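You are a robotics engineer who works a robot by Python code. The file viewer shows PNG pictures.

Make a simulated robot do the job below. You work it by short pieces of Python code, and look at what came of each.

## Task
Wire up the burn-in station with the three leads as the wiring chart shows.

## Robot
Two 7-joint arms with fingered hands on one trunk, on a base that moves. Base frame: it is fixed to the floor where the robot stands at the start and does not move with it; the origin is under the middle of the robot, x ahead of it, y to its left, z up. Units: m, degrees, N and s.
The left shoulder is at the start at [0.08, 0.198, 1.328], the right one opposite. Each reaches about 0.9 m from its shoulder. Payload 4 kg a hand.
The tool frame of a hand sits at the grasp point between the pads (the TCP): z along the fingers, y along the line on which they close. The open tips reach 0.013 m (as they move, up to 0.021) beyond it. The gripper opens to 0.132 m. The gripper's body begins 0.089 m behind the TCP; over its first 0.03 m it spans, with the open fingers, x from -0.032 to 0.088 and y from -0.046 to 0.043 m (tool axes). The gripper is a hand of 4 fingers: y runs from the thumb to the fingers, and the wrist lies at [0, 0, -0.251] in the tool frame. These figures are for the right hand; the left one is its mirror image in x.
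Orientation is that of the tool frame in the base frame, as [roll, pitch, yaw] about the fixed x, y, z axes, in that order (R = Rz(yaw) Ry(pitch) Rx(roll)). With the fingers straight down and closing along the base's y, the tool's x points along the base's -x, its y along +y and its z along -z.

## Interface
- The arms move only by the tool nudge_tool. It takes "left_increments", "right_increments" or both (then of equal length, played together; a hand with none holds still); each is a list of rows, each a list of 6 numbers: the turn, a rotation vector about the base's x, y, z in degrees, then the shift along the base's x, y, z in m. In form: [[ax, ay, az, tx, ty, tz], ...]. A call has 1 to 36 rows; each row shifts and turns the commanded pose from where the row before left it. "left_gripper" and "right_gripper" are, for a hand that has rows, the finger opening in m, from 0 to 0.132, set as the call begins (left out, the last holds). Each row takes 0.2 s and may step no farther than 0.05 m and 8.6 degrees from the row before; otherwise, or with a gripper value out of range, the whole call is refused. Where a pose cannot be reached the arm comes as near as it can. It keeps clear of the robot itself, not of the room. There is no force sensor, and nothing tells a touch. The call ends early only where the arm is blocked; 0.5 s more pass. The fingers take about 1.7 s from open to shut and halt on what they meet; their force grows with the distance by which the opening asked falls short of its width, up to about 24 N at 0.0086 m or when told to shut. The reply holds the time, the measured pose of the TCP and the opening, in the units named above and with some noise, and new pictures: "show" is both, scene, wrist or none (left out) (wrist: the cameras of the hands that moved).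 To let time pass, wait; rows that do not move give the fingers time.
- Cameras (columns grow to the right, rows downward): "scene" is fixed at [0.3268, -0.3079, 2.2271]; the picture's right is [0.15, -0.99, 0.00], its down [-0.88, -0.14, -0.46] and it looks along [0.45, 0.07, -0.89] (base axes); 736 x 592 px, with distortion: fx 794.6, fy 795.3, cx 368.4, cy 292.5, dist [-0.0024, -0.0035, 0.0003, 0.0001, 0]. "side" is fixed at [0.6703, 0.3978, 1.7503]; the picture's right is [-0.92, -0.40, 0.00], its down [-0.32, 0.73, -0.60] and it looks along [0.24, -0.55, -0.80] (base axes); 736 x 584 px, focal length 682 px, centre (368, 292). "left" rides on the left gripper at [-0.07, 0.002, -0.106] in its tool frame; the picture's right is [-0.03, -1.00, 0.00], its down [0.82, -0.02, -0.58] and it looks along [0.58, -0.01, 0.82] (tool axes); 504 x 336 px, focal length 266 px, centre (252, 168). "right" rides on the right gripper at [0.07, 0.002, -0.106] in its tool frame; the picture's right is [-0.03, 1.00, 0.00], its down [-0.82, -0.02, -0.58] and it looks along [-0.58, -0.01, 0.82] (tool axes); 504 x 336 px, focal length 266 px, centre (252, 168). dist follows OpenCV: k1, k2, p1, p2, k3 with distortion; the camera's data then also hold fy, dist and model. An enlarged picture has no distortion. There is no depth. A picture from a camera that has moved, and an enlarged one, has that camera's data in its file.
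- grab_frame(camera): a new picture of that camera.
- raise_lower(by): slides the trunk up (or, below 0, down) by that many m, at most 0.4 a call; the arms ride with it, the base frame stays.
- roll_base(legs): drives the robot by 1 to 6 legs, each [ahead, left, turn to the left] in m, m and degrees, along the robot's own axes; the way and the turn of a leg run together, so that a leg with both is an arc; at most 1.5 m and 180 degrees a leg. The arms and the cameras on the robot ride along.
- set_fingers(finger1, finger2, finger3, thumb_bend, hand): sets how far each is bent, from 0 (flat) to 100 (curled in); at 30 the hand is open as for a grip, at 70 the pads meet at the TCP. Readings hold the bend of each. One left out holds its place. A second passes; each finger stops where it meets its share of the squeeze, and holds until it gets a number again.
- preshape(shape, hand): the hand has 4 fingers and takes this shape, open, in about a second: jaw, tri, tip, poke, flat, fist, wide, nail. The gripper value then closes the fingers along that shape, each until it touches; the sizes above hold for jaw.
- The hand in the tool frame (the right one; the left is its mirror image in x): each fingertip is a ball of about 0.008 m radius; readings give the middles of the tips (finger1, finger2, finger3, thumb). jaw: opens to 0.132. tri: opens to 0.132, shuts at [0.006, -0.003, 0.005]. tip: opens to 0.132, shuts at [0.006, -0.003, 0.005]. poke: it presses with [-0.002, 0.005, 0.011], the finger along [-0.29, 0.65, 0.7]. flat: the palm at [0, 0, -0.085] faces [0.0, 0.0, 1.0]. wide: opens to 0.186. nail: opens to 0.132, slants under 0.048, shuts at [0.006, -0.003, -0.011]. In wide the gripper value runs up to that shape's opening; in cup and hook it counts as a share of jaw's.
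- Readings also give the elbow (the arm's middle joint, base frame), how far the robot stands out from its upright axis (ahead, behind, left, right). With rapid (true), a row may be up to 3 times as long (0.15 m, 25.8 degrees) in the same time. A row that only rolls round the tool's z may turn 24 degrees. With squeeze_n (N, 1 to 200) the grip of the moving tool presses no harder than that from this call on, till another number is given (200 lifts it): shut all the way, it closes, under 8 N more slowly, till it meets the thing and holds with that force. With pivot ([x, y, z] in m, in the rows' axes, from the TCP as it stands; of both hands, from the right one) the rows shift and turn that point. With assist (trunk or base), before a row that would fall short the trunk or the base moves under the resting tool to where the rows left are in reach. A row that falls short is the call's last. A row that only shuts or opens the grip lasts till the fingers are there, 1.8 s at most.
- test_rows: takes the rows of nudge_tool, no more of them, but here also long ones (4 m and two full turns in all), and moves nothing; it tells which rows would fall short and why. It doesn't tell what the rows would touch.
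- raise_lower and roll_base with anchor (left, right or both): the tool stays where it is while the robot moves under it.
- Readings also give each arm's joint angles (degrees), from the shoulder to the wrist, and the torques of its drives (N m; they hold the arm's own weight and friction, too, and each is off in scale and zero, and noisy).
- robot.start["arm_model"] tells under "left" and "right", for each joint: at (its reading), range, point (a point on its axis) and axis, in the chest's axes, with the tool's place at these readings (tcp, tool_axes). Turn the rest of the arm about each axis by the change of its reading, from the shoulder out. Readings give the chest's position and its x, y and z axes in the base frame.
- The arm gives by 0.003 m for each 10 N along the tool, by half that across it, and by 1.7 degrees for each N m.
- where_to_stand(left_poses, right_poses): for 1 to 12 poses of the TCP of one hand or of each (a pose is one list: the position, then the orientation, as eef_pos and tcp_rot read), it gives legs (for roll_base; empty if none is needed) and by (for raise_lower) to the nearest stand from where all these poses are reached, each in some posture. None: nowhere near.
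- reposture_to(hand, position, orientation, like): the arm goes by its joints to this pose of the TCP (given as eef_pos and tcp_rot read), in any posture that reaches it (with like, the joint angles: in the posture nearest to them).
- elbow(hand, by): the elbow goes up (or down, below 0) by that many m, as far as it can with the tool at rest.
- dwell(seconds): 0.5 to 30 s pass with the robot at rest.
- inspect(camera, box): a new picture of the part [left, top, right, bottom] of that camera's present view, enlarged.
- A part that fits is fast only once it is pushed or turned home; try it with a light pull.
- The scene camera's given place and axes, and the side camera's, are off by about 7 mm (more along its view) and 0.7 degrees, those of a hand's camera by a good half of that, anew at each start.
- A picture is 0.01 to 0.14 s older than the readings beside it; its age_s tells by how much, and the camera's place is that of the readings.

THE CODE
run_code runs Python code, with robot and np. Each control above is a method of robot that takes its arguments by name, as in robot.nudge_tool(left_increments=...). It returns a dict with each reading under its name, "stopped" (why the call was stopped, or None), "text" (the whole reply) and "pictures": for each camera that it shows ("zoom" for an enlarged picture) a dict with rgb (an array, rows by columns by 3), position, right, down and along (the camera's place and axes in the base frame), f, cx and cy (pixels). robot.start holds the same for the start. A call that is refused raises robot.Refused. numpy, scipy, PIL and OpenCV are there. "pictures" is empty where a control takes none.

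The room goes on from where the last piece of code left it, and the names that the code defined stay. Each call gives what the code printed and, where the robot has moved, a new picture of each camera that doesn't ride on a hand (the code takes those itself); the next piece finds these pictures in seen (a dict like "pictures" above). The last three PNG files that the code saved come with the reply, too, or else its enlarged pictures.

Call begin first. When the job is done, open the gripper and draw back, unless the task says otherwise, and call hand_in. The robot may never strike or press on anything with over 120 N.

Request:
begin()

```text
The code runs in /workdir/runs/start0.
clock: 0.0
left_eef_pos: [0.6281, 0.0984, 1.0605]
left_tcp_rot: [180.0, 0.1, 180.0]
left_grip_width: 0.132
left_shape: jaw
left_bend: [30.0, 30.0, 30.0, 30.0]
left_fingertips: [[-0.0181, 0.0733, 0.0057], [0.0182, 0.0738, 0.0052], [0.0179, -0.0742, 0.0048], [-0.0185, -0.0741, 0.005]]
left_joint angles: [-10.2, 34.9, 47.0, 36.1, 106.3, 163.4, -153.5]
left_joint torques: [1.37, 17.48, 14.01, 7.21, 0.02, 0.04, -0.13]
left_elbow: [0.3409, 0.1488, 1.2008]
right_eef_pos: [0.3983, -0.3497, 0.9859]
right_tcp_rot: [-180.0, -0.1, 180.0]
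right_grip_width: 0.132
right_shape: jaw
right_bend: [30.0, 30.0, 30.0, 30.0]
right_fingertips: [[0.018, 0.0744, 0.0043], [-0.0181, 0.0738, 0.0049], [-0.0183, -0.0736, 0.0052], [0.018, -0.0736, 0.0055]]
right_joint angles: [25.7, -34.9, 91.2, 61.8, 105.8, 163.9, -9.9]
right_joint torques: [0.72, 6.94, 11.47, 5.35, 0.02, -0.05, -0.01]
right_elbow: [0.1348, -0.2238, 1.1269]
trunk travel left (down, up): [-0.737, 0.103]
robot x, y, heading: [-0.004, 0.0016, -0.1]
stands out: [0.723, 0.275, 0.276, 0.433]
chest position: [0.0026, -0.0014, 1.3278]
chest axes: [[1.0, 0.0, -0.0025], [0.0, 1.0, 0.0006], [0.0025, -0.0006, 1.0]]
at 0 s; pictures: scene, side
```

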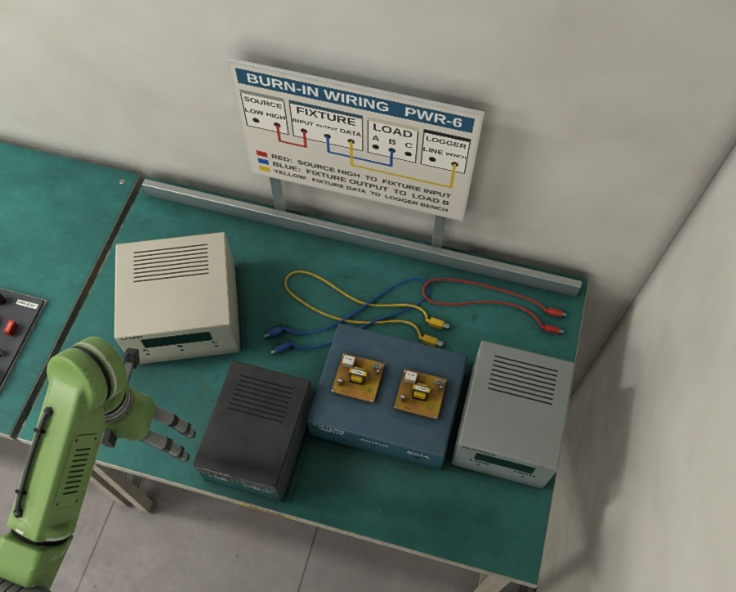

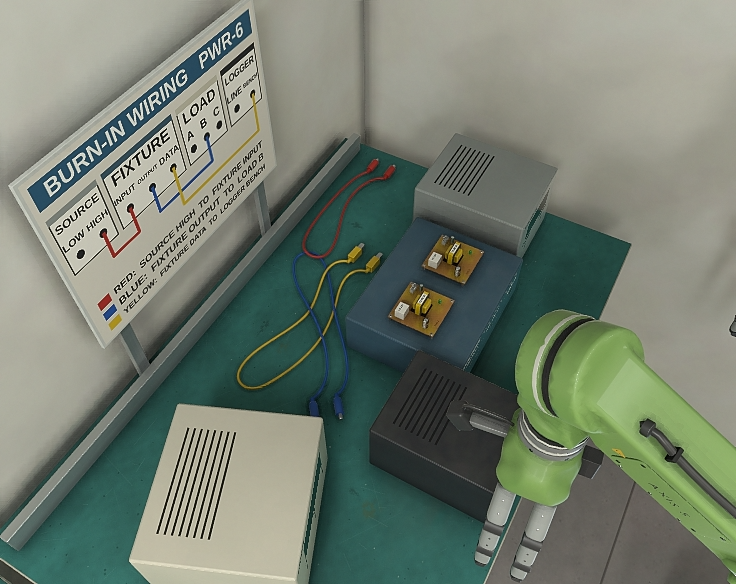

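```python
from PIL import Image
import cv2, json
def save(p,name):
    Image.fromarray(np.asarray(p['rgb']).astype(np.uint8)).save(name)
print(robot.start.keys())
print(robot.start['arm_model'])
for k,p in robot.start['pictures'].items():
    print(k,{a:b for a,b in p.items() if a!='rgb'})
r=robot.inspect(camera='scene',box=[220,50,500,230]); save(r['pictures']['zoom'],'a.png')
print({a:b for a,b in r['pictures']['zoom'].items() if a!='rgb'})
r=robot.grab_frame(camera='left'); save(r['pictures']['left'],'b.png')
r=robot.grab_frame(camera='right'); save(r['pictures']['right'],'c.png')
print(r['text'])
```

```text
dict_keys(['stopped', 'text', 'clock', 'left_eef_pos', 'left_tcp_rot', 'left_grip_width', 'left_shape', 'left_bend', 'left_fingertips', 'left_joint angles', 'left_joint torques', 'left_elbow', 'right_eef_pos', 'right_tcp_rot', 'right_grip_width', 'right_shape', 'right_bend', 'right_fingertips', 'right_joint angles', 'right_joint torques', 'right_elbow', 'trunk travel left (down, up)', 'robot x, y, heading', 'stands out', 'chest position', 'chest axes', 'pictures', 'arm_model'])
{'left': {'at': [-10.24, 34.93, 47.04, 36.06, 106.29, 163.36, -153.46], 'range': [[-107.0, 107.0], [-66.0, 124.0], [-26.0, 95.0], [2.0, 147.0], [-164.0, 164.0], [-164.0, 164.0], [-172.0, 172.0]], 'point': [[0.0765, 0.1984, 0.1003], [0.0767, 0.1983, 0.0002], [0.1717, 0.1812, -0.1372], [0.3403, 0.1507, -0.1246], [0.4417, 0.1324, -0.1103], [0.6217, 0.0999, -0.0123], [0.622, 0.0999, -0.0823]], 'axis': [[-0.0025, 0.0006, 1.0], [-0.1777, -0.9841, 0.0002], [-0.1777, -0.9841, 0.0002], [-0.1777, -0.9841, 0.0002], [-0.8675, 0.1566, -0.4721], [-0.7769, 0.3872, 0.4965], [-0.0043, 0.0008, 1.0]], 'slides': [False, False, False, False, False, False, False], 'tcp': [0.6228, 0.0997, -0.2637], 'tool_axes':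 [[-1.0, -0.0002, -0.0043], [-0.0002, 1.0, -0.0008], [0.0043, -0.0008, -1.0]]}, 'right': {'at': [25.72, -34.9, 91.24, 61.78, 105.84, 163.89, -9.9], 'range': [[-107.0, 107.0], [-66.0, 124.0], [-26.0, 95.0], [2.0, 147.0], [-164.0, 164.0], [-164.0, 164.0], [-172.0, 172.0]], 'point': [[0.0765, -0.1967, 0.1005], [0.0767, -0.1967, 0.0005], [-0.0095, -0.1551, -0.1375], [0.1346, -0.2245, -0.2002], [0.2274, -0.2692, -0.1857], [0.392, -0.3485, -0.0874], [0.3923, -0.3486, -0.1574]], 'axis': [[0.0025, -0.0006, -1.0], [-0.434, -0.9009, -0.0005], [-0.434, -0.9009, -0.0005], [-0.434, -0.9009, -0.0005], [0.7934, -0.3824, 0.4736], [0.855, -0.1492, -0.4967], [0.004, -0.0006, -1.0]], 'slides': [False, False, False, False, False, False, False], 'tcp': [0.393, -0.3487, -0.3388], 'tool_axes': [[-1.0, 0.0, -0.004], [0.0, 1.0, -0.0006], [0.004, -0.0006, -1.0]]}}
scene {'position': array([ 0.3268, -0.3079,  2.2271]), 'right': array([ 0.1539, -0.9881,  0.    ]), 'down': array([-0.878 , -0.1367, -0.4588]), 'along': array([ 0.4533,  0.0706, -0.8885]), 'f': 794.6, 'cx': 368.4, 'cy': 292.5, 'fy': 795.3, 'dist': array([-0.0024, -0.0035,  0.0003,  0.0001,  0.    ]), 'model': 'radial', 'age_s': 0.09}
right {'position': array([ 0.3275, -0.347 ,  1.0931]), 'right': array([ 2.460e-02,  9.997e-01, -3.000e-04]), 'down': array([ 0.8163, -0.0199,  0.5773]), 'along': array([ 0.5771, -0.0145, -0.8165]), 'f': 265.5, 'cx': 252.0, 'cy': 168.0, 'age_s': 0.066}
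left {'position': array([0.6977, 0.1007, 1.1673]), 'right': array([ 0.0262, -0.9997,  0.0013]), 'down': array([-0.8156, -0.0206,  0.5783]), 'along': array([-0.5782, -0.0162, -0.8158]), 'f': 265.5, 'cx': 252.0, 'cy': 168.0, 'age_s': 0.091}
side {'position': array([0.6703, 0.3978, 1.7503]), 'right': array([-0.9175, -0.3977,  0.    ]), 'down': array([-0.3175,  0.7326, -0.6021]), 'along': array([ 0.2394, -0.5525, -0.7984]), 'f': 682.4, 'cx': 368.0, 'cy': 292.0, 'age_s': 0.083}
{'position': array([ 0.3268, -0.3079,  2.2271]), 'right': array([ 0.1539, -0.9881,  0.    ]), 'down': array([-0.878 , -0.1367, -0.4588]), 'along': array([ 0.4533,  0.0706, -0.8885]), 'f': 2087.3, 'cx': 390.0, 'cy': 694.9, 'age_s': 0.09}
taken
at 0 s; pictures: a.png, b.png, c.png
```

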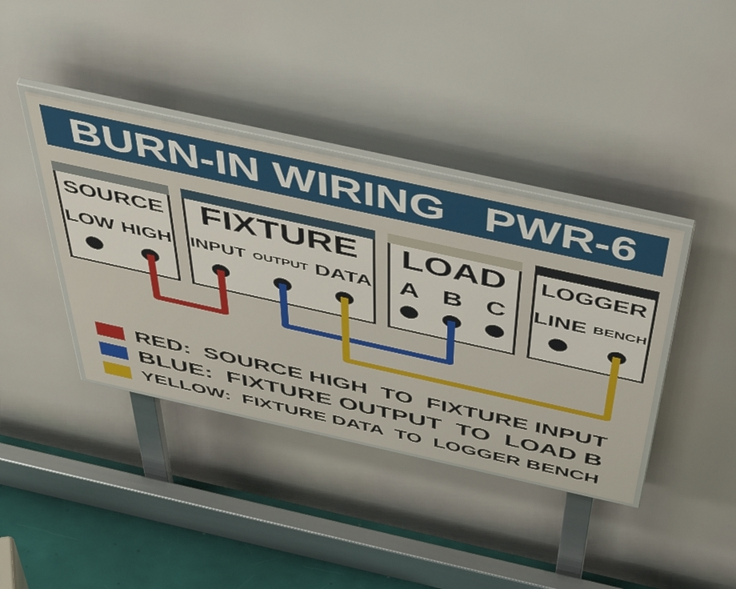

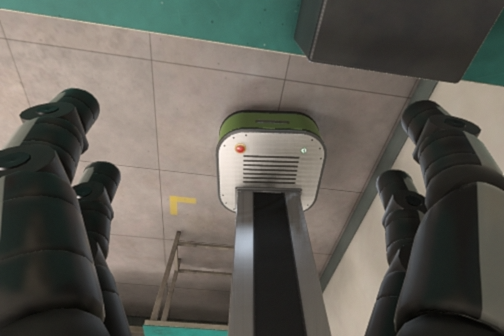

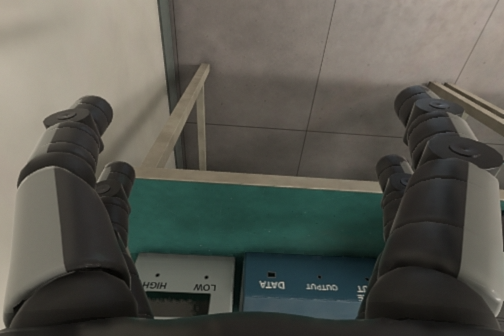

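```python
def zoom(cam,box,name=None):
    r=robot.inspect(camera=cam,box=box); p=r['pictures']['zoom']
    if name: save(p,name)
    return p
z1=zoom('scene',[250,240,420,380],'a.png')
z2=zoom('scene',[400,250,580,380],'b.png')
z3=zoom('side',[220,140,420,440],'c.png')
```

```text
at 0 s; pictures: a.png, b.png, c.png
```

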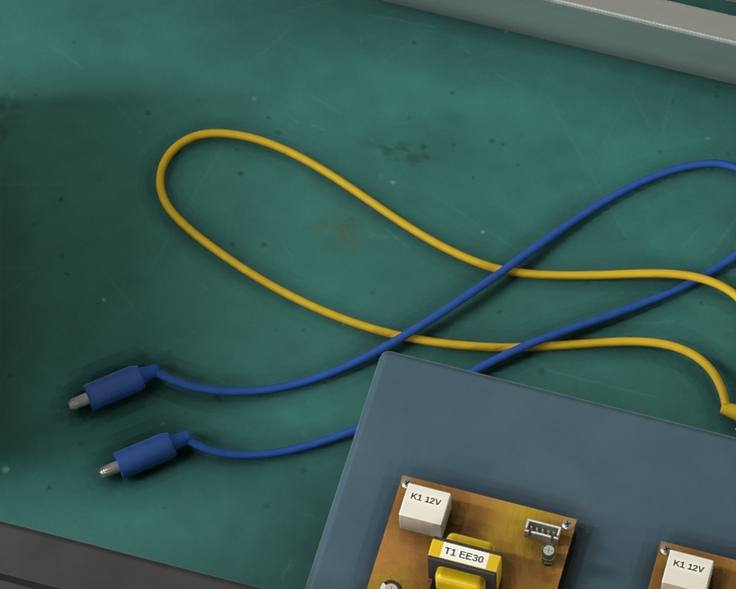

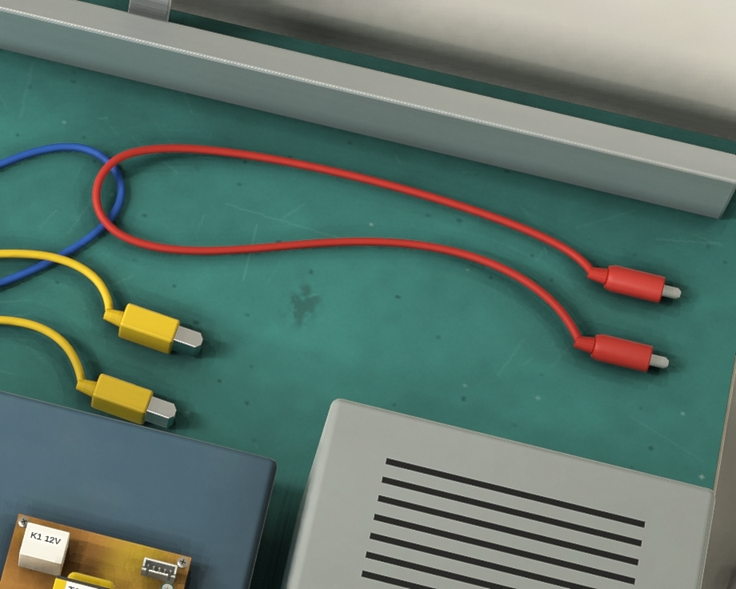

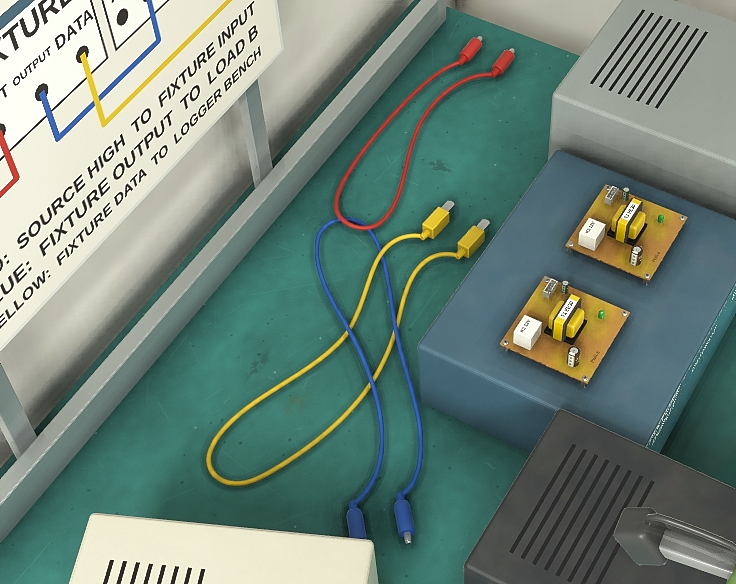

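```python
z4=zoom('scene',[100,290,260,400],'a.png')
z5=zoom('scene',[180,400,380,520],'b.png')
z6=zoom('scene',[380,400,570,510],'c.png')
```

```text
at 0 s; pictures: a.png, b.png, c.png
```

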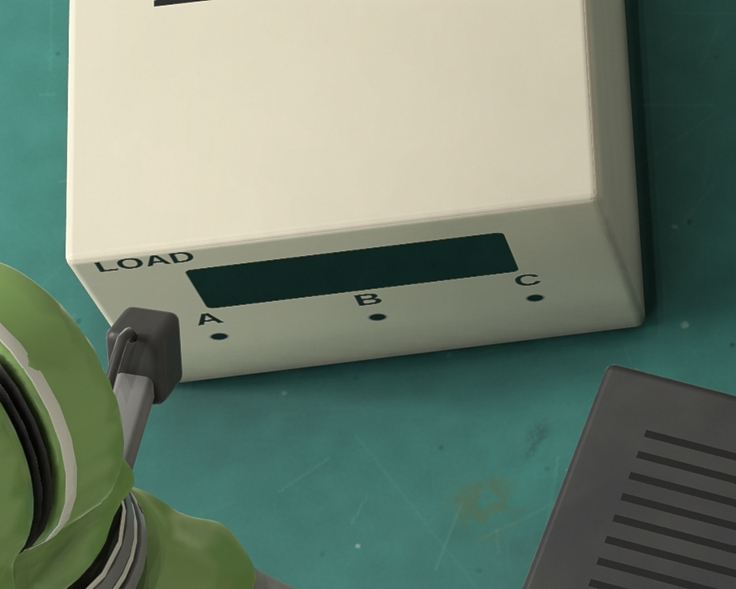

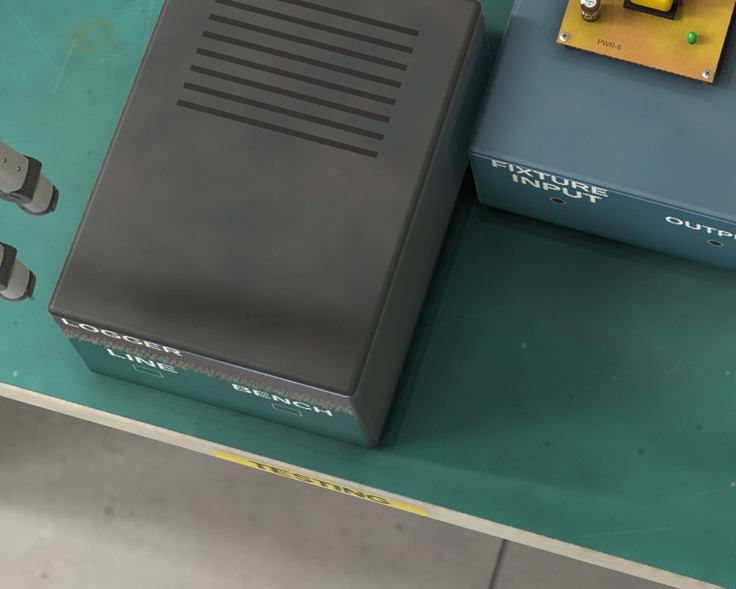

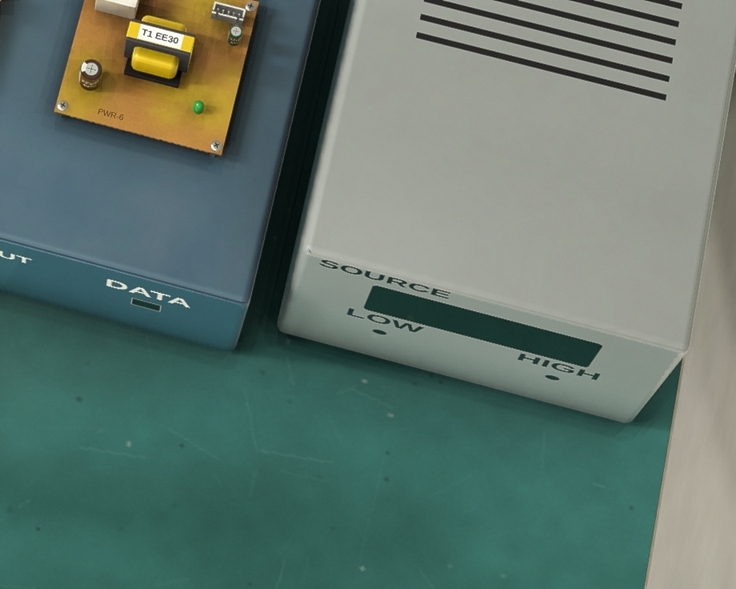

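```python
def ray(p,u,v):
    fy=p.get('fy',p['f'])
    d=np.array(p['along'])+np.array(p['right'])*(u-p['cx'])/p['f']+np.array(p['down'])*(v-p['cy'])/fy
    return np.array(p['position'],float),d/np.linalg.norm(d)
def tri(*obs):
    A=np.zeros((3,3));b=np.zeros(3);R=[]
    for p,u,v in obs:
        o,d=ray(p,u,v);M=np.eye(3)-np.outer(d,d);A+=M;b+=M@o;R.append((o,M))
    x=np.linalg.solve(A,b)
    return x,[round(float(np.linalg.norm(M@(x-o))),4) for o,M in R]
def onz(p,u,v,z):
    o,d=ray(p,u,v);return o+d*(z-o[2])/d[2]
def proj(p,X):
    d=np.array(X)-p['position'];z=d@p['along']
    return np.array([p['cx']+p['f']*(d@p['right'])/z,p['cy']+p.get('fy',p['f'])*(d@p['down'])/z])
np.set_printoptions(precision=4,suppress=True,linewidth=150)
S=robot.start['pictures']['scene'];D=robot.start['pictures']['side']
print('red1',tri((z2,635,284),(z3,472,48)))
print('red2',tri((z2,622,353),(z3,503,62)))
print('yel1',tri((z2,150,327),(z3,436,221)))
print('yel2',tri((z2,122,397),(z3,471,241)))
print('blue1',tri((z1,113,387),(z3,356,520)))
print('blue2',tri((z1,145,455),(z3,404,516)))
print('table corner FR',tri((S,538,587),(D,631,243)))
print('fixture BL top',tri((z1,384,352),(z3,418,345)))
print('source BL top',tri((z2,336,400),(z3,554,88)))
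print('source FL top',tri((S,460,444),(D,525,224)))
print('source FR top',tri((S,557,470),(D,557,168)))
print('logger BL top',tri((S,234,362),(D,371,428)))
print('logger BR top',tri((S,311,380),(D,419,351)))
print('load BR top',tri((S,224,233),(D,177,404)))
print('load FR top',tri((S,230,323),(D,322,418)))
```

```text
red1 (array([ 1.0769, -0.5727,  0.7875]), [0.0021, 0.0021])
red2 (array([ 1.0398, -0.5687,  0.7847]), [0.0022, 0.0022])
yel1 (array([ 1.0151, -0.3392,  0.7886]), [0.001, 0.001])
yel2 (array([ 0.9754, -0.3301,  0.7886]), [0.0006, 0.0006])
blue1 (array([ 0.9438, -0.0239,  0.794 ]), [0.0013, 0.0013])
blue2 (array([ 0.9124, -0.0449,  0.7896]), [0.0001, 0.0001])
table corner FR (array([ 0.5499, -0.5693,  0.7853]), [0.0039, 0.0039])
fixture BL top (array([ 0.9478, -0.1547,  0.8653]), [0.0004, 0.0004])
source BL top (array([ 0.9331, -0.4217,  0.918 ]), [0.0032, 0.0032])
source FL top (array([ 0.7346, -0.4011,  0.9261]), [0.0028, 0.0028])
source FR top (array([ 0.7195, -0.5665,  0.9138]), [0.0032, 0.0032])
logger BL top (array([0.8308, 0.0166, 0.8925]), [0.0002, 0.0002])
logger BR top (array([ 0.8167, -0.127 ,  0.8913]), [0.0016, 0.0016])
load BR top (array([1.0882, 0.0954, 0.9043]), [0.0008, 0.0008])
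load FR top (array([0.8956, 0.0371, 0.9113]), [0.0015, 0.0015])
at 0 s; pictures: none, as the robot has not moved
```

```python
def ortho(p,z,x0,x1,y0,y1,res=0.001,grid=0.1):
    xs=np.arange(x1,x0,-res);ys=np.arange(y1,y0,-res)
    X,Y=np.meshgrid(xs,ys,indexing='ij');P=np.stack([X,Y,np.full_like(X,z)],-1)-p['position']
    zz=P@p['along'];u=p['cx']+p['f']*(P@p['right'])/zz;v=p['cy']+p.get('fy',p['f'])*(P@p['down'])/zz
    im=cv2.remap(np.asarray(p['rgb']).astype(np.uint8),u.astype(np.float32),v.astype(np.float32),cv2.INTER_CUBIC)
    im=np.ascontiguousarray(im)
    if grid:
        for x in np.arange(np.ceil(x0/grid)*grid,x1,grid):
            r=int((x1-x)/res);cv2.line(im,(0,r),(im.shape[1],r),(255,255,255),1);cv2.putText(im,'%.2f'%x,(2,r-2),0,0.4,(255,255,0),1)
        for y in np.arange(np.ceil(y0/grid)*grid,y1,grid):
            c=int((y1-y)/res);cv2.line(im,(c,0),(c,im.shape[0]),(255,255,255),1);cv2.putText(im,'%.2f'%y,(c+2,12),0,0.4,(255,255,0),1)
    return im
Image.fromarray(ortho(S,0.78,0.45,1.3,-0.75,0.5)).save('a.png')
Image.fromarray(ortho(D,0.78,0.45,1.3,-0.75,0.5)).save('b.png')
```

```text
at 0 s; pictures: a.png, b.png
```

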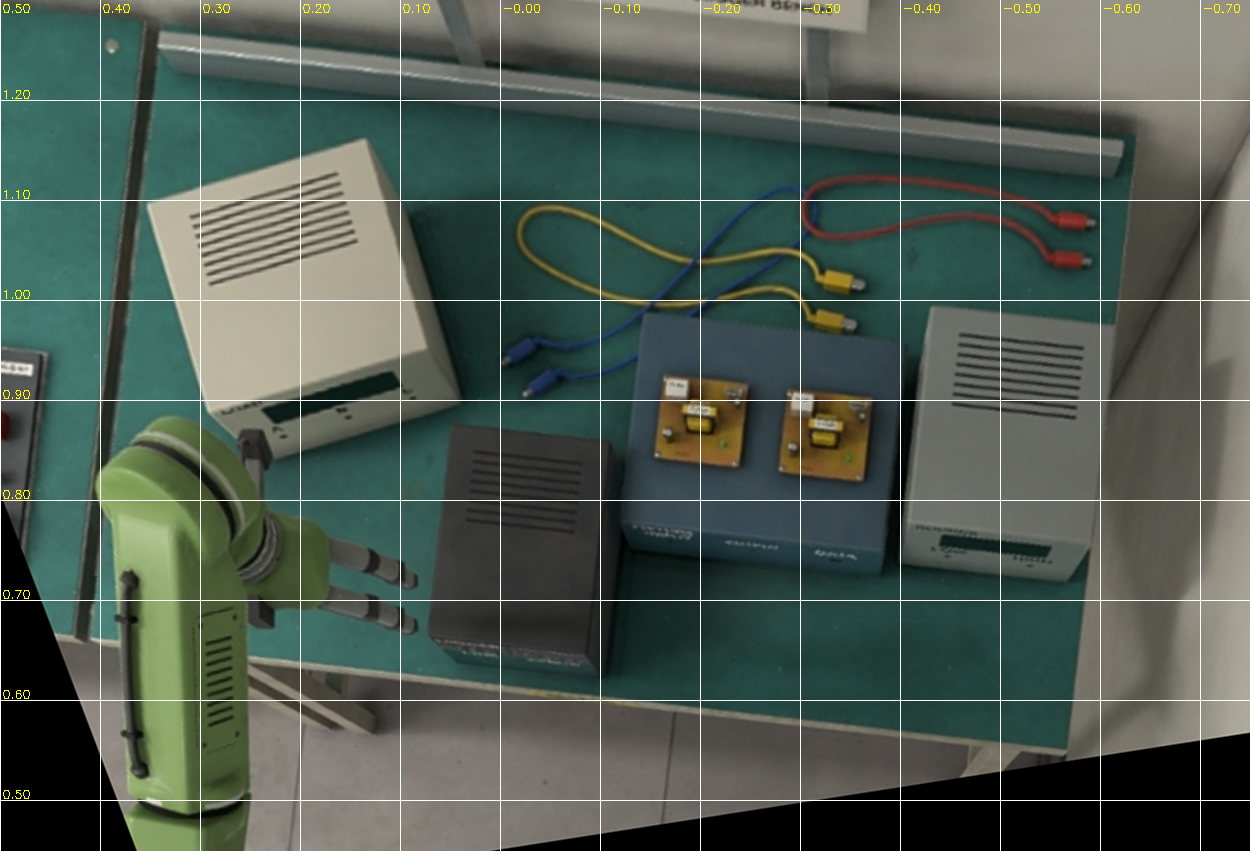

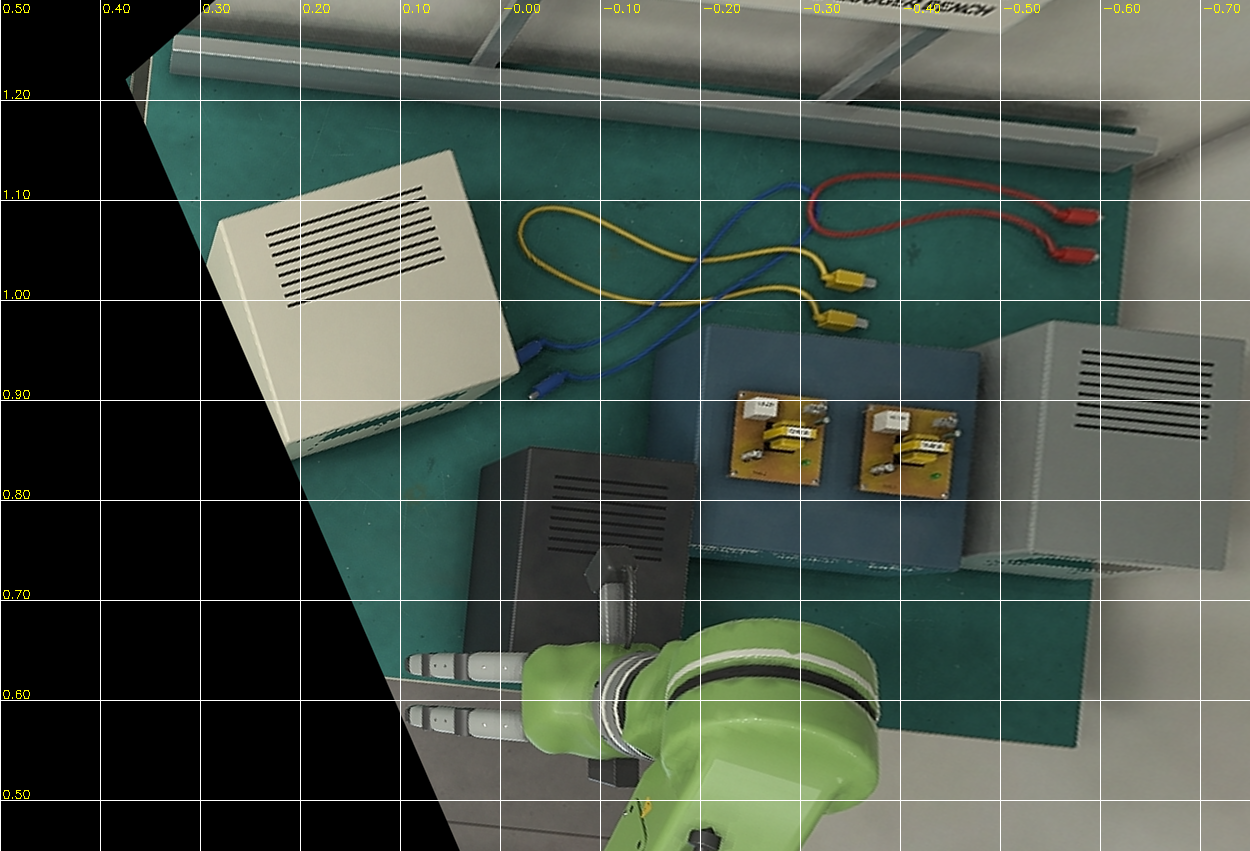

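```python
def vline(obs):
    A=[];b=[]
    for p,u,v in obs:
        o,d=ray(p,u,v);n=np.array([-d[1],d[0]]);n/=np.linalg.norm(n);A.append(n);b.append(n@o[:2])
    return np.linalg.lstsq(np.array(A),np.array(b),rcond=None)[0]
print('wall corner',vline([(S,730,143),(S,640,293),(D,362,10),(D,364,130)]))
print('chart TL',tri((S,229,61),(D,9,187)))
print('chart BL',tri((S,251,190),(D,103,348)))
print('chart BR',tri((S,463,220),(D,276,167)))
print('duct R top',tri((S,581,283),(D,356,134)))
print('floor/wall',onz(S,600,500,0), onz(S,560,430,0))
za=zoom('scene',[330,270,450,350],'a.png')
zb=zoom('side',[285,225,405,345],'b.png')
zc=zoom('scene',[405,300,465,356],'c.png')
for sh in ['tri','tip','nail']:
    r=robot.preshape(shape=sh,hand='left');print(sh,r['left_fingertips'],r['left_bend'],r['left_grip_width'])
```

```text
wall corner [ 1.1802 -0.7525]
chart TL (array([1.2274, 0.0663, 1.2354]), [0.0037, 0.0037])
chart BL (array([1.2118, 0.067 , 0.9111]), [0.0186, 0.0186])
chart BR (array([ 1.1751, -0.3611,  0.9254]), [0.0002, 0.0002])
duct R top (array([ 1.1353, -0.6152,  0.8161]), [0.0014, 0.0014])
floor/wall [ 0.9212 -0.8669  0.    ] [ 1.106  -0.7481  0.    ]
tri [[-0.0181, 0.0733, 0.0057], [0.0182, 0.0738, 0.0052], [0.0179, -0.0742, 0.0048], [-0.0185, -0.0741, 0.005]] [30.0, 30.0, 30.0, 30.0] 0.132
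tip [[-0.0181, 0.0733, 0.0057], [0.0182, 0.0738, 0.0052], [0.0179, -0.0742, 0.0048], [-0.0185, -0.0741, 0.005]] [30.0, 30.0, 30.0, 30.0] 0.132
nail [[-0.0181, 0.0733, 0.0057], [0.0182, 0.0738, 0.0052], [0.0179, -0.0742, 0.0048], [-0.0185, -0.0741, 0.005]] [30.0, 30.0, 30.0, 30.0] 0.132
at 3 s; pictures: scene, side, a.png, b.png, c.png
```

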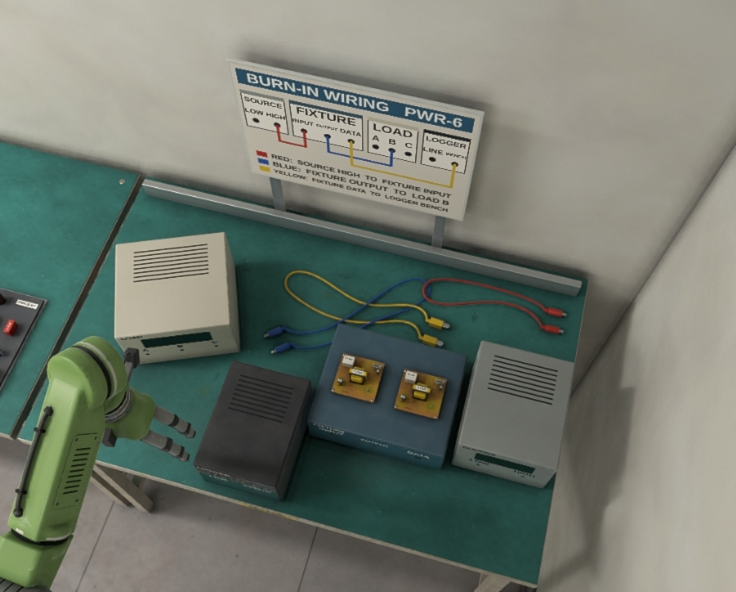

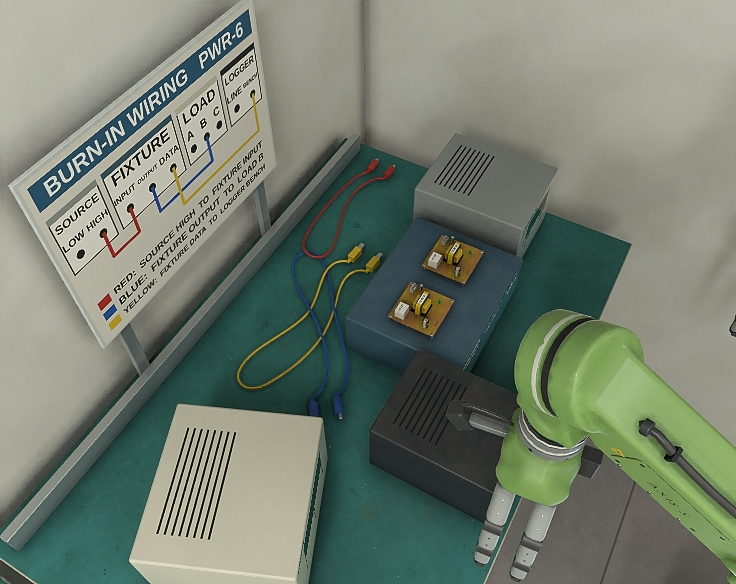

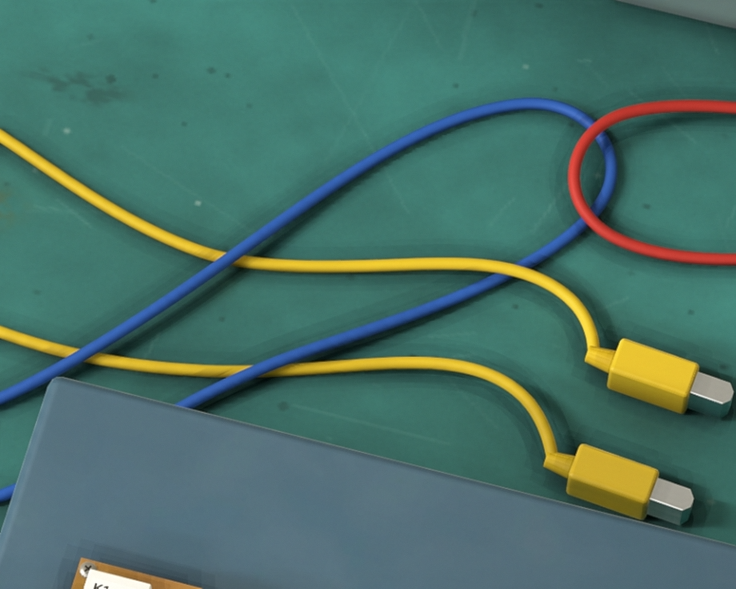

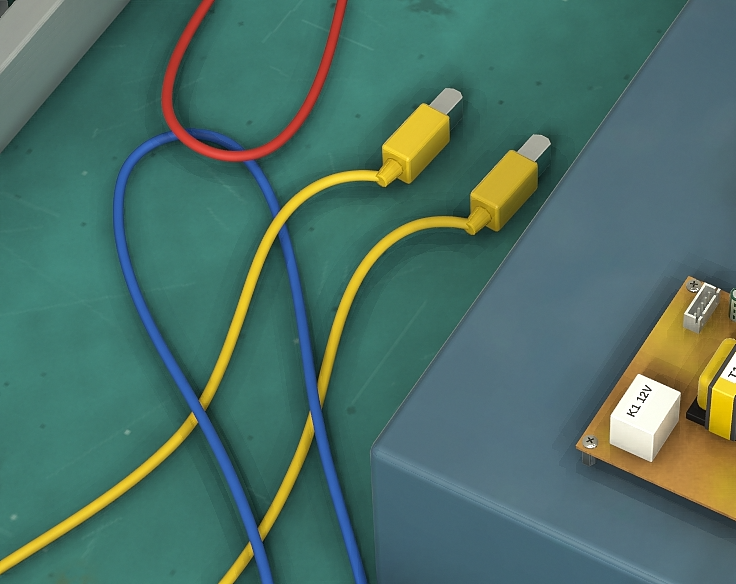

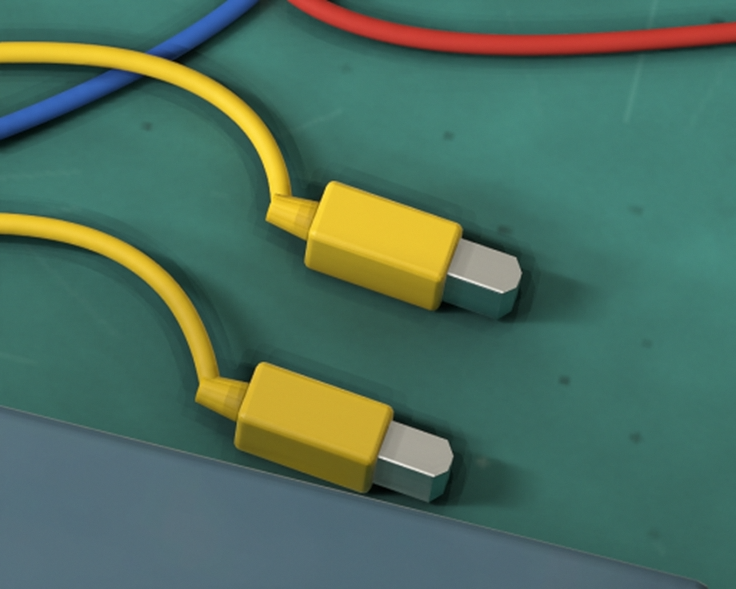

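```python
Z=[0,0,0,0,0,0]
ims=[]
for sh in ['tri','tip','nail']:
    r=robot.preshape(shape=sh,hand='left')
    row=[]
    for g in [0.05,0.03,0.015,0.0]:
        r=robot.nudge_tool(left_increments=[Z],left_gripper=g,show='wrist')
        print(sh,g,r['left_grip_width'],r['left_bend'],r['left_fingertips'])
        if g in(0.03,0.0): row.append(r['pictures']['left']['rgb'])
    ims.append(np.hstack(row))
Image.fromarray(np.vstack(ims).astype(np.uint8)).save('a.png')
zoom('side',[440,440,600,584],'b.png')
zoom('scene',[90,380,220,480],'c.png')
```

```text
tri 0.05 0.0496 [55.0, 55.0, 55.0, 55.0] [[-0.0175, 0.0334, 0.0048], [0.0189, 0.0326, 0.0051], [0.0181, -0.0329, 0.004], [-0.0178, -0.0333, 0.0058]]
tri 0.03 0.0295 [62.0, 62.0, 62.0, 61.0] [[-0.0185, 0.0215, 0.0045], [0.018, 0.0219, 0.0045], [0.0173, -0.0218, 0.0058], [-0.018, -0.022, 0.0052]]
tri 0.015 0.0151 [67.0, 67.0, 67.0, 65.0] [[-0.0188, 0.0137, 0.0047], [0.0183, 0.0133, 0.0045], [0.0177, -0.0142, 0.0046], [-0.0176, -0.0148, 0.005]]
tri 0.0 0.0001 [71.0, 71.0, 71.0, 70.0] [[-0.0177, 0.0068, 0.0047], [0.0178, 0.0048, 0.0043], [0.0182, -0.005, 0.004], [-0.0171, -0.0039, 0.0048]]
tip 0.05 0.0497 [56.0, 56.0, 56.0, 55.0] [[-0.0179, 0.0305, 0.0049], [0.0179, 0.0322, 0.005], [0.0191, -0.0324, 0.0053], [-0.018, -0.0333, 0.0047]]
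tip 0.03 0.028 [62.0, 62.0, 62.0, 62.0] [[-0.0173, 0.0224, 0.0048], [0.018, 0.0224, 0.005], [0.0181, -0.0222, 0.0052], [-0.0183, -0.0219, 0.0047]]
tip 0.015 0.0143 [66.0, 66.0, 66.0, 66.0] [[-0.0186, 0.015, 0.0043], [0.0188, 0.0149, 0.0052], [0.0171, -0.015, 0.0054], [-0.0182, -0.0147, 0.005]]
tip 0.0 0.0 [71.0, 71.0, 71.0, 70.0] [[-0.0183, 0.0062, 0.0043], [0.0181, 0.0051, 0.005], [0.0177, -0.0053, 0.0053], [-0.018, -0.005, 0.0046]]
nail 0.05 0.0499 [59.0, 59.0, 59.0, 42.0] [[-0.0184, 0.0323, -0.0097], [0.0178, 0.0322, -0.0107], [0.0179, -0.0315, -0.01], [-0.0179, -0.0331, -0.0089]]
nail 0.03 0.0272 [66.0, 66.0, 66.0, 50.0] [[-0.018, 0.0231, -0.0104], [0.0179, 0.0221, -0.0096], [0.0182, -0.022, -0.0106], [-0.0176, -0.0227, -0.0108]]
nail 0.015 0.0136 [72.0, 72.0, 72.0, 56.0] [[-0.0184, 0.012, -0.0122], [0.0183, 0.0133, -0.0123], [0.018, -0.0127, -0.0118], [-0.0182, -0.0144, -0.0109]]
nail 0.0 0.0001 [76.0, 76.0, 76.0, 86.0] [[-0.0177, 0.0055, -0.0118], [0.0187, 0.0039, -0.0123], [0.018, -0.0056, -0.0127], [-0.0179, -0.0063, -0.0118]]
at 24 s; pictures: scene, side, a.png, b.png, c.png
```

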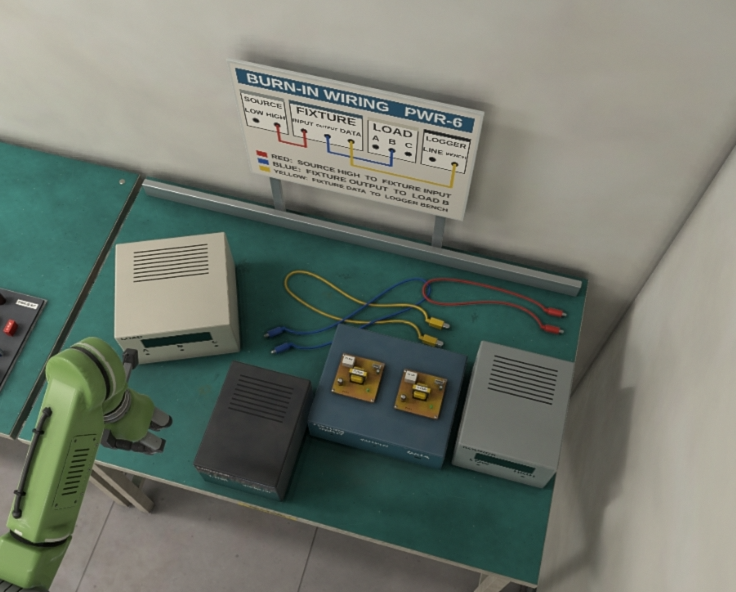

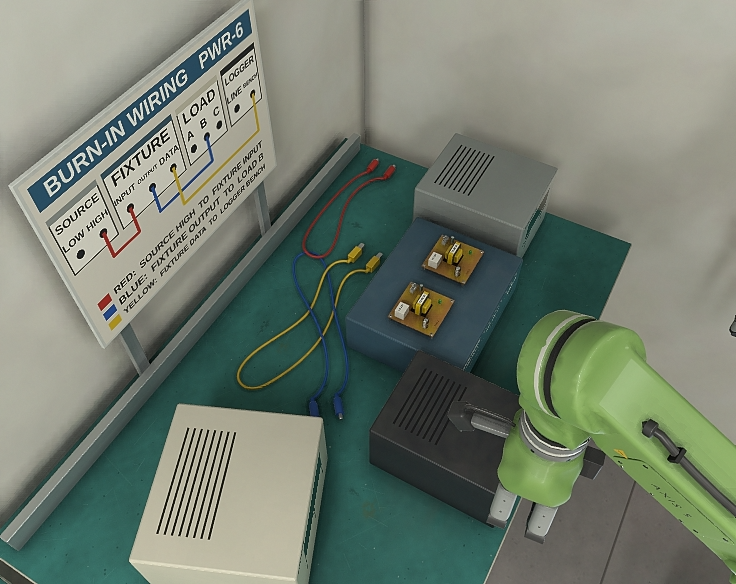

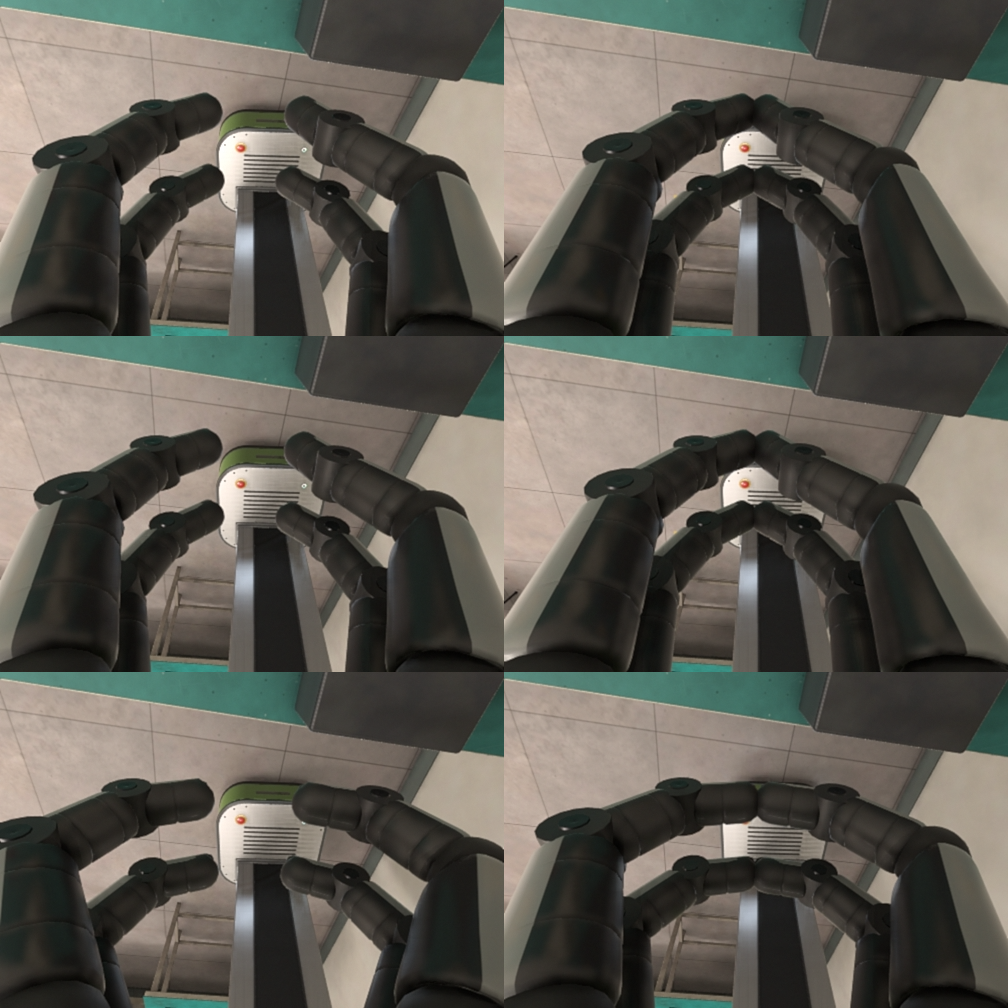

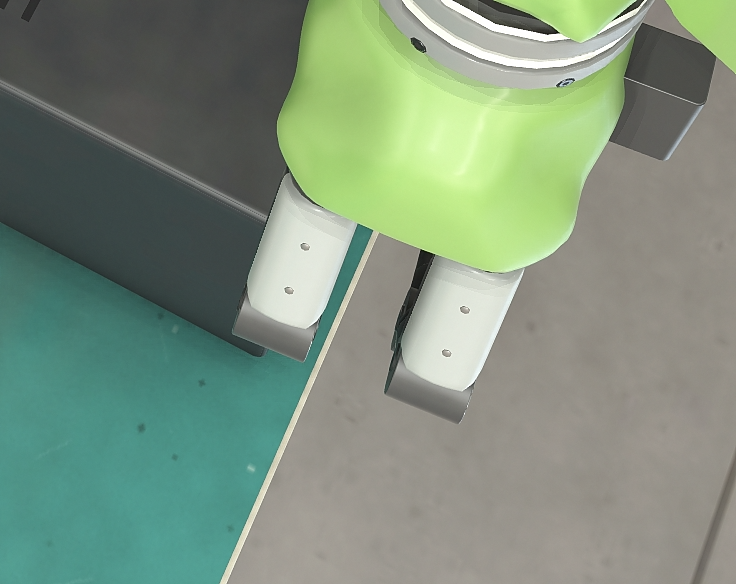

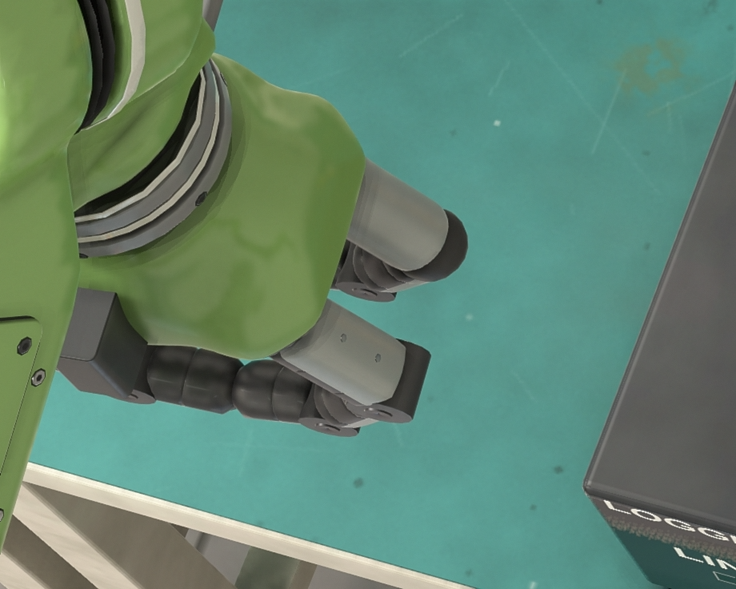

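```python
from scipy.spatial.transform import Rotation as Rot
from scipy.optimize import least_squares
AM=robot.start['arm_model']
def fk(hand,q):
    m=AM[hand];R=np.eye(3);t=np.zeros(3);pts=[]
    for i in range(7):
        p=np.array(m['point'][i]);a=np.array(m['axis'][i]);a=a/np.linalg.norm(a)
        pts.append(R@p+t)
        Ri=Rot.from_rotvec(a*np.radians(q[i]-m['at'][i])).as_matrix()
        t=t+R@(p-Ri@p);R=R@Ri
    return R@np.array(m['tcp'])+t,R@np.array(m['tool_axes']).T,np.array(pts)
def rpy2R(r):return Rot.from_euler('xyz',r,degrees=True).as_matrix()
def R2rpy(R):return Rot.from_matrix(R).as_euler('xyz',degrees=True)
last=r
def upd(r):
    global last
    if 'left_eef_pos' in r: last=r
    if r.get('stopped'): print('STOPPED',r['stopped'])
    return r
def pose(h,r=None):
    r=r or last
    return np.array(r[h+'_eef_pos']),rpy2R(r[h+'_tcp_rot'])
def status(r=None):
    r=r or last
    for h in('left','right'):
        print(h,r[h+'_eef_pos'],r[h+'_tcp_rot'],'w',r[h+'_grip_width'],'q',r[h+'_joint angles'],'elb',r[h+'_elbow'])
    print('base',r['robot x, y, heading'],'chest',r['chest position'],'out',r['stands out'],'t',r['clock'])
def ik(hand,P,R,chest,head,q0=None,n=12,seed=0):
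    Rc=Rot.from_euler('z',head,degrees=True).as_matrix()
    Pc=Rc.T@(np.array(P)-chest);Rr=Rc.T@R
    rg=np.array(AM[hand]['range']);rng=np.random.default_rng(seed);out=[]
    for k in range(n):
        qi=np.clip(q0,rg[:,0]+1,rg[:,1]-1) if(k==0 and q0 is not None) else rng.uniform(rg[:,0]+5,rg[:,1]-5)
        def f(q):
            p,Rq,_=fk(hand,q)
            return np.r_[(p-Pc)*1000,Rot.from_matrix(Rq@Rr.T).as_rotvec()*300,(q-(qi if(k==0 and q0 is not None) else rg.mean(1)))*0.003]
        s=least_squares(f,qi,bounds=(rg[:,0],rg[:,1]),max_nfev=60)
        if np.linalg.norm(s.fun[:6])<1.0 and not any(np.abs(s.x-o).max()<8 for o in out): out.append(s.x)
    return out
status()
print(r['text'])
def Rdown(yaw): # tool z down, tool x along given yaw
    c,s=np.cos(np.radians(yaw)),np.sin(np.radians(yaw))
    x=np.array([c,s,0]);z=np.array([0,0,-1.]);return np.stack([x,np.cross(z,x),z],1)
# right hand: camera on +x tool; plug points along -x tool. left: mirror
def Rplug(h,yaw): return Rdown(yaw+180) if h=='right' else Rdown(yaw)
for h,P,yaw in [('right',[1.04,-0.55,0.793],-92),('left',[1.04,-0.55,0.793],-92),('right',[0.68,-0.53,0.83],-5),('left',[0.71,-0.17,0.83],-6),('left',[0.83,0.12,0.83],17),('left',[0.93,-0.04,0.793],120)]:
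    a=robot.where_to_stand(**{h+'_poses':[list(P)+list(R2rpy(Rplug(h,yaw)))]})
    print(h,P,a['text'])
```

```text
left [0.6266, 0.099, 1.063] [179.9, 0.0, 180.0] w 0.0001 q [-10.2, 34.5, 48.1, 35.4, 105.9, 163.7, -153.9] elb [0.3447, 0.1508, 1.2047]
right [0.3983, -0.3495, 0.9861] [179.9, -0.1, 180.0] w 0.132 q [25.7, -34.9, 91.4, 61.6, 105.8, 164.0, -9.9] elb [0.1374, -0.2267, 1.1294]
base [-0.004, 0.0016, -0.1] chest [0.0026, -0.0014, 1.3278] out [0.721, 0.275, 0.276, 0.433] t 23.8
clock: 23.8
left_eef_pos: [0.6266, 0.099, 1.063]
left_tcp_rot: [179.9, 0.0, 180.0]
left_grip_width: 0.0001
left_shape: nail
left_bend: [76.0, 76.0, 76.0, 86.0]
left_fingertips: [[-0.0177, 0.0055, -0.0118], [0.0187, 0.0039, -0.0123], [0.018, -0.0056, -0.0127], [-0.0179, -0.0063, -0.0118]]
left_joint angles: [-10.2, 34.5, 48.1, 35.4, 105.9, 163.7, -153.9]
left_joint torques: [1.44, 17.47, 14.1, 7.19, 0.04, -0.03, -0.14]
left_elbow: [0.3447, 0.1508, 1.2047]
right_eef_pos: [0.3983, -0.3495, 0.9861]
right_tcp_rot: [179.9, -0.1, 180.0]
right_grip_width: 0.132
right_shape: jaw
right_bend: [30.0, 30.0, 30.0, 30.0]
right_fingertips: [[0.018, 0.0744, 0.0043], [-0.0181, 0.0738, 0.0049], [-0.0183, -0.0736, 0.0052], [0.018, -0.0736, 0.0055]]
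right_joint angles: [25.7, -34.9, 91.4, 61.6, 105.8, 164.0, -9.9]
right_joint torques: [0.83, 6.97, 11.57, 5.4, 0.05, -0.07, 0.02]
right_elbow: [0.1374, -0.2267, 1.1294]
left joints allow a turn about the tool's z of: [40.0, -320.0]
trunk travel left (down, up): [-0.737, 0.103]
robot x, y, heading: [-0.004, 0.0016, -0.1]
stands out: [0.721, 0.275, 0.276, 0.433]
chest position: [0.0026, -0.0014, 1.3278]
chest axes: [[1.0, 0.0, -0.0025], [0.0, 1.0, 0.0006], [0.0025, -0.0006, 1.0]]
right [1.04, -0.55, 0.793] legs: [[0.525, -0.15, 0.0]]
by: -0.1
left [1.04, -0.55, 0.793] legs: [[0.45, -0.225, 0.0], [0.0, 0.0, -60.0]]
by: -0.3
right [0.68, -0.53, 0.83] legs: [[0.225, -0.075, 0.0]]
by: 0.0
left [0.71, -0.17, 0.83] legs: [[0.3, -0.075, 0.0]]
by: 0.0
left [0.83, 0.12, 0.83] legs: [[0.3, -0.075, 0.0]]
by: 0.0
left [0.93, -0.04, 0.793] legs: [[0.375, -0.15, 0.0]]
by: -0.1
at 24 s; pictures: scene, side
```

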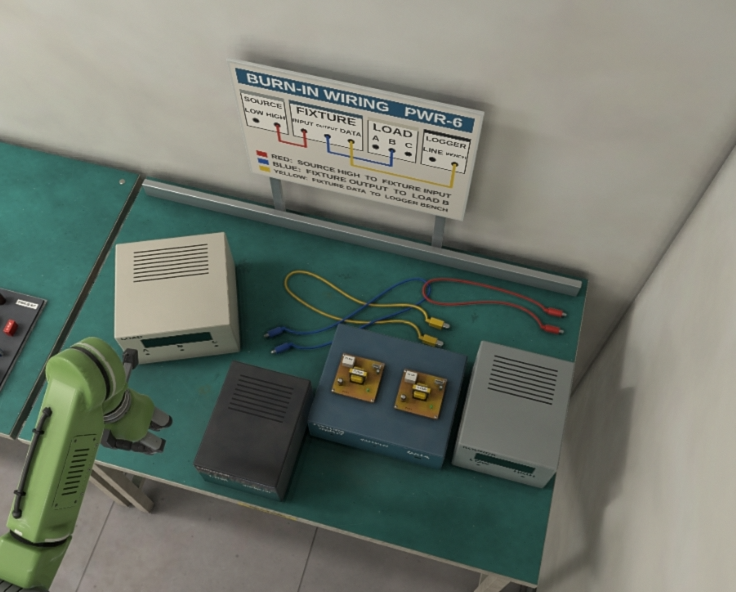

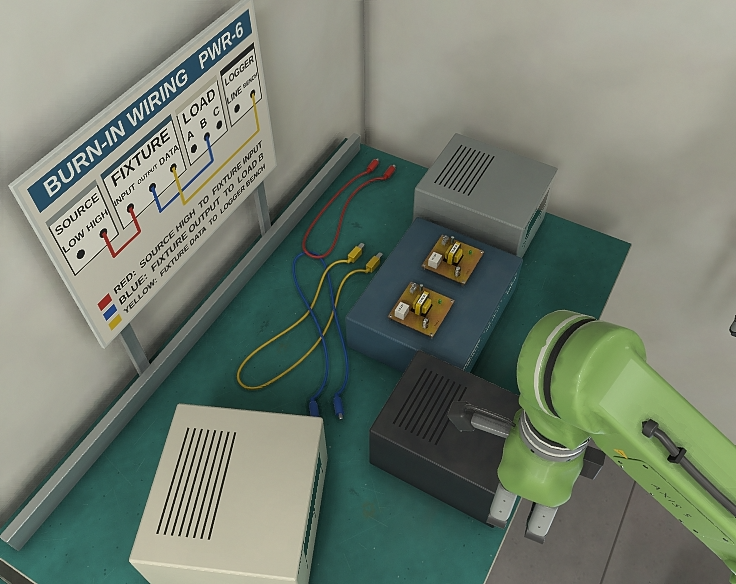

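```python
def rows_to(P0,R0,P1,R1,step=0.03,ang=6.0,n=None):
    dv=Rot.from_matrix(R1@R0.T).as_rotvec(degrees=True);dp=np.array(P1)-P0
    if n is None: n=max(1,int(np.ceil(np.linalg.norm(dp)/step)),int(np.ceil(np.linalg.norm(dv)/ang)))
    return [list(map(float,np.r_[dv/n,dp/n]))]*n
def send(L=None,Rr=None,**kw):
    n=len(L if L is not None else Rr);r=None
    for i in range(0,n,36):
        a=dict(kw)
        if L is not None:a['left_increments']=L[i:i+36]
        if Rr is not None:a['right_increments']=Rr[i:i+36]
        r=upd(robot.nudge_tool(**a))
        if r.get('stopped'):break
    return r
def move(h,P=None,R=None,step=0.03,ang=6.0,g=None,test=False,**kw):
    P0,R0=pose(h)
    P=P0 if P is None else np.array(P,float);R=R0 if R is None else R
    rows=rows_to(P0,R0,P,R,step,ang)
    if test:
        t=robot.test_rows(**{h+'_increments':rows[:36]});print(t['text']);return t
    if g is not None: kw[h+'_gripper']=g
    r=send(L=rows,**kw) if h=='left' else send(Rr=rows,**kw)
    P2,R2=pose(h)
    e=np.linalg.norm(P2-P);ea=np.degrees(Rot.from_matrix(R2@R.T).magnitude())
    if e>0.004 or ea>1.5: print('!! off',h,P2-P,round(ea,1)); print([l for l in r['text'].split('\n') if not l.startswith(('left_','right_','chest','robot x','stands','clock','trunk t'))])
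    return r
def cam(h,name=None):
    p=robot.grab_frame(camera=h)['pictures'][h]
    if name: save(p,name)
    return p
def Rx(a):return Rot.from_euler('x',a,degrees=True).as_matrix()
def Ry(a):return Rot.from_euler('y',a,degrees=True).as_matrix()
def Rz(a):return Rot.from_euler('z',a,degrees=True).as_matrix()
upd(robot.preshape(shape='jaw',hand='left'))
c1=cam('left')
P,R=pose('left')
move('left',[0.55,0.32,1.06],Ry(30)@R,test=True)
```

```text
left hand would fall short: row 5, 6, 7, 8 (row 5: joint 4, 6 at its end (1 is at the shoulder); short by 0.028 m and 4.0 degrees; the last pose is in reach with the trunk moved by 0.1 m; with assist the robot looks for a place from which the rows are in reach)
left fingertips at the last pose, as now bent (base frame): [[0.562, 0.392, 1.044], [0.531, 0.392, 1.062], [0.531, 0.247, 1.062], [0.562, 0.248, 1.044]]
at 25 s; pictures: scene, side
```

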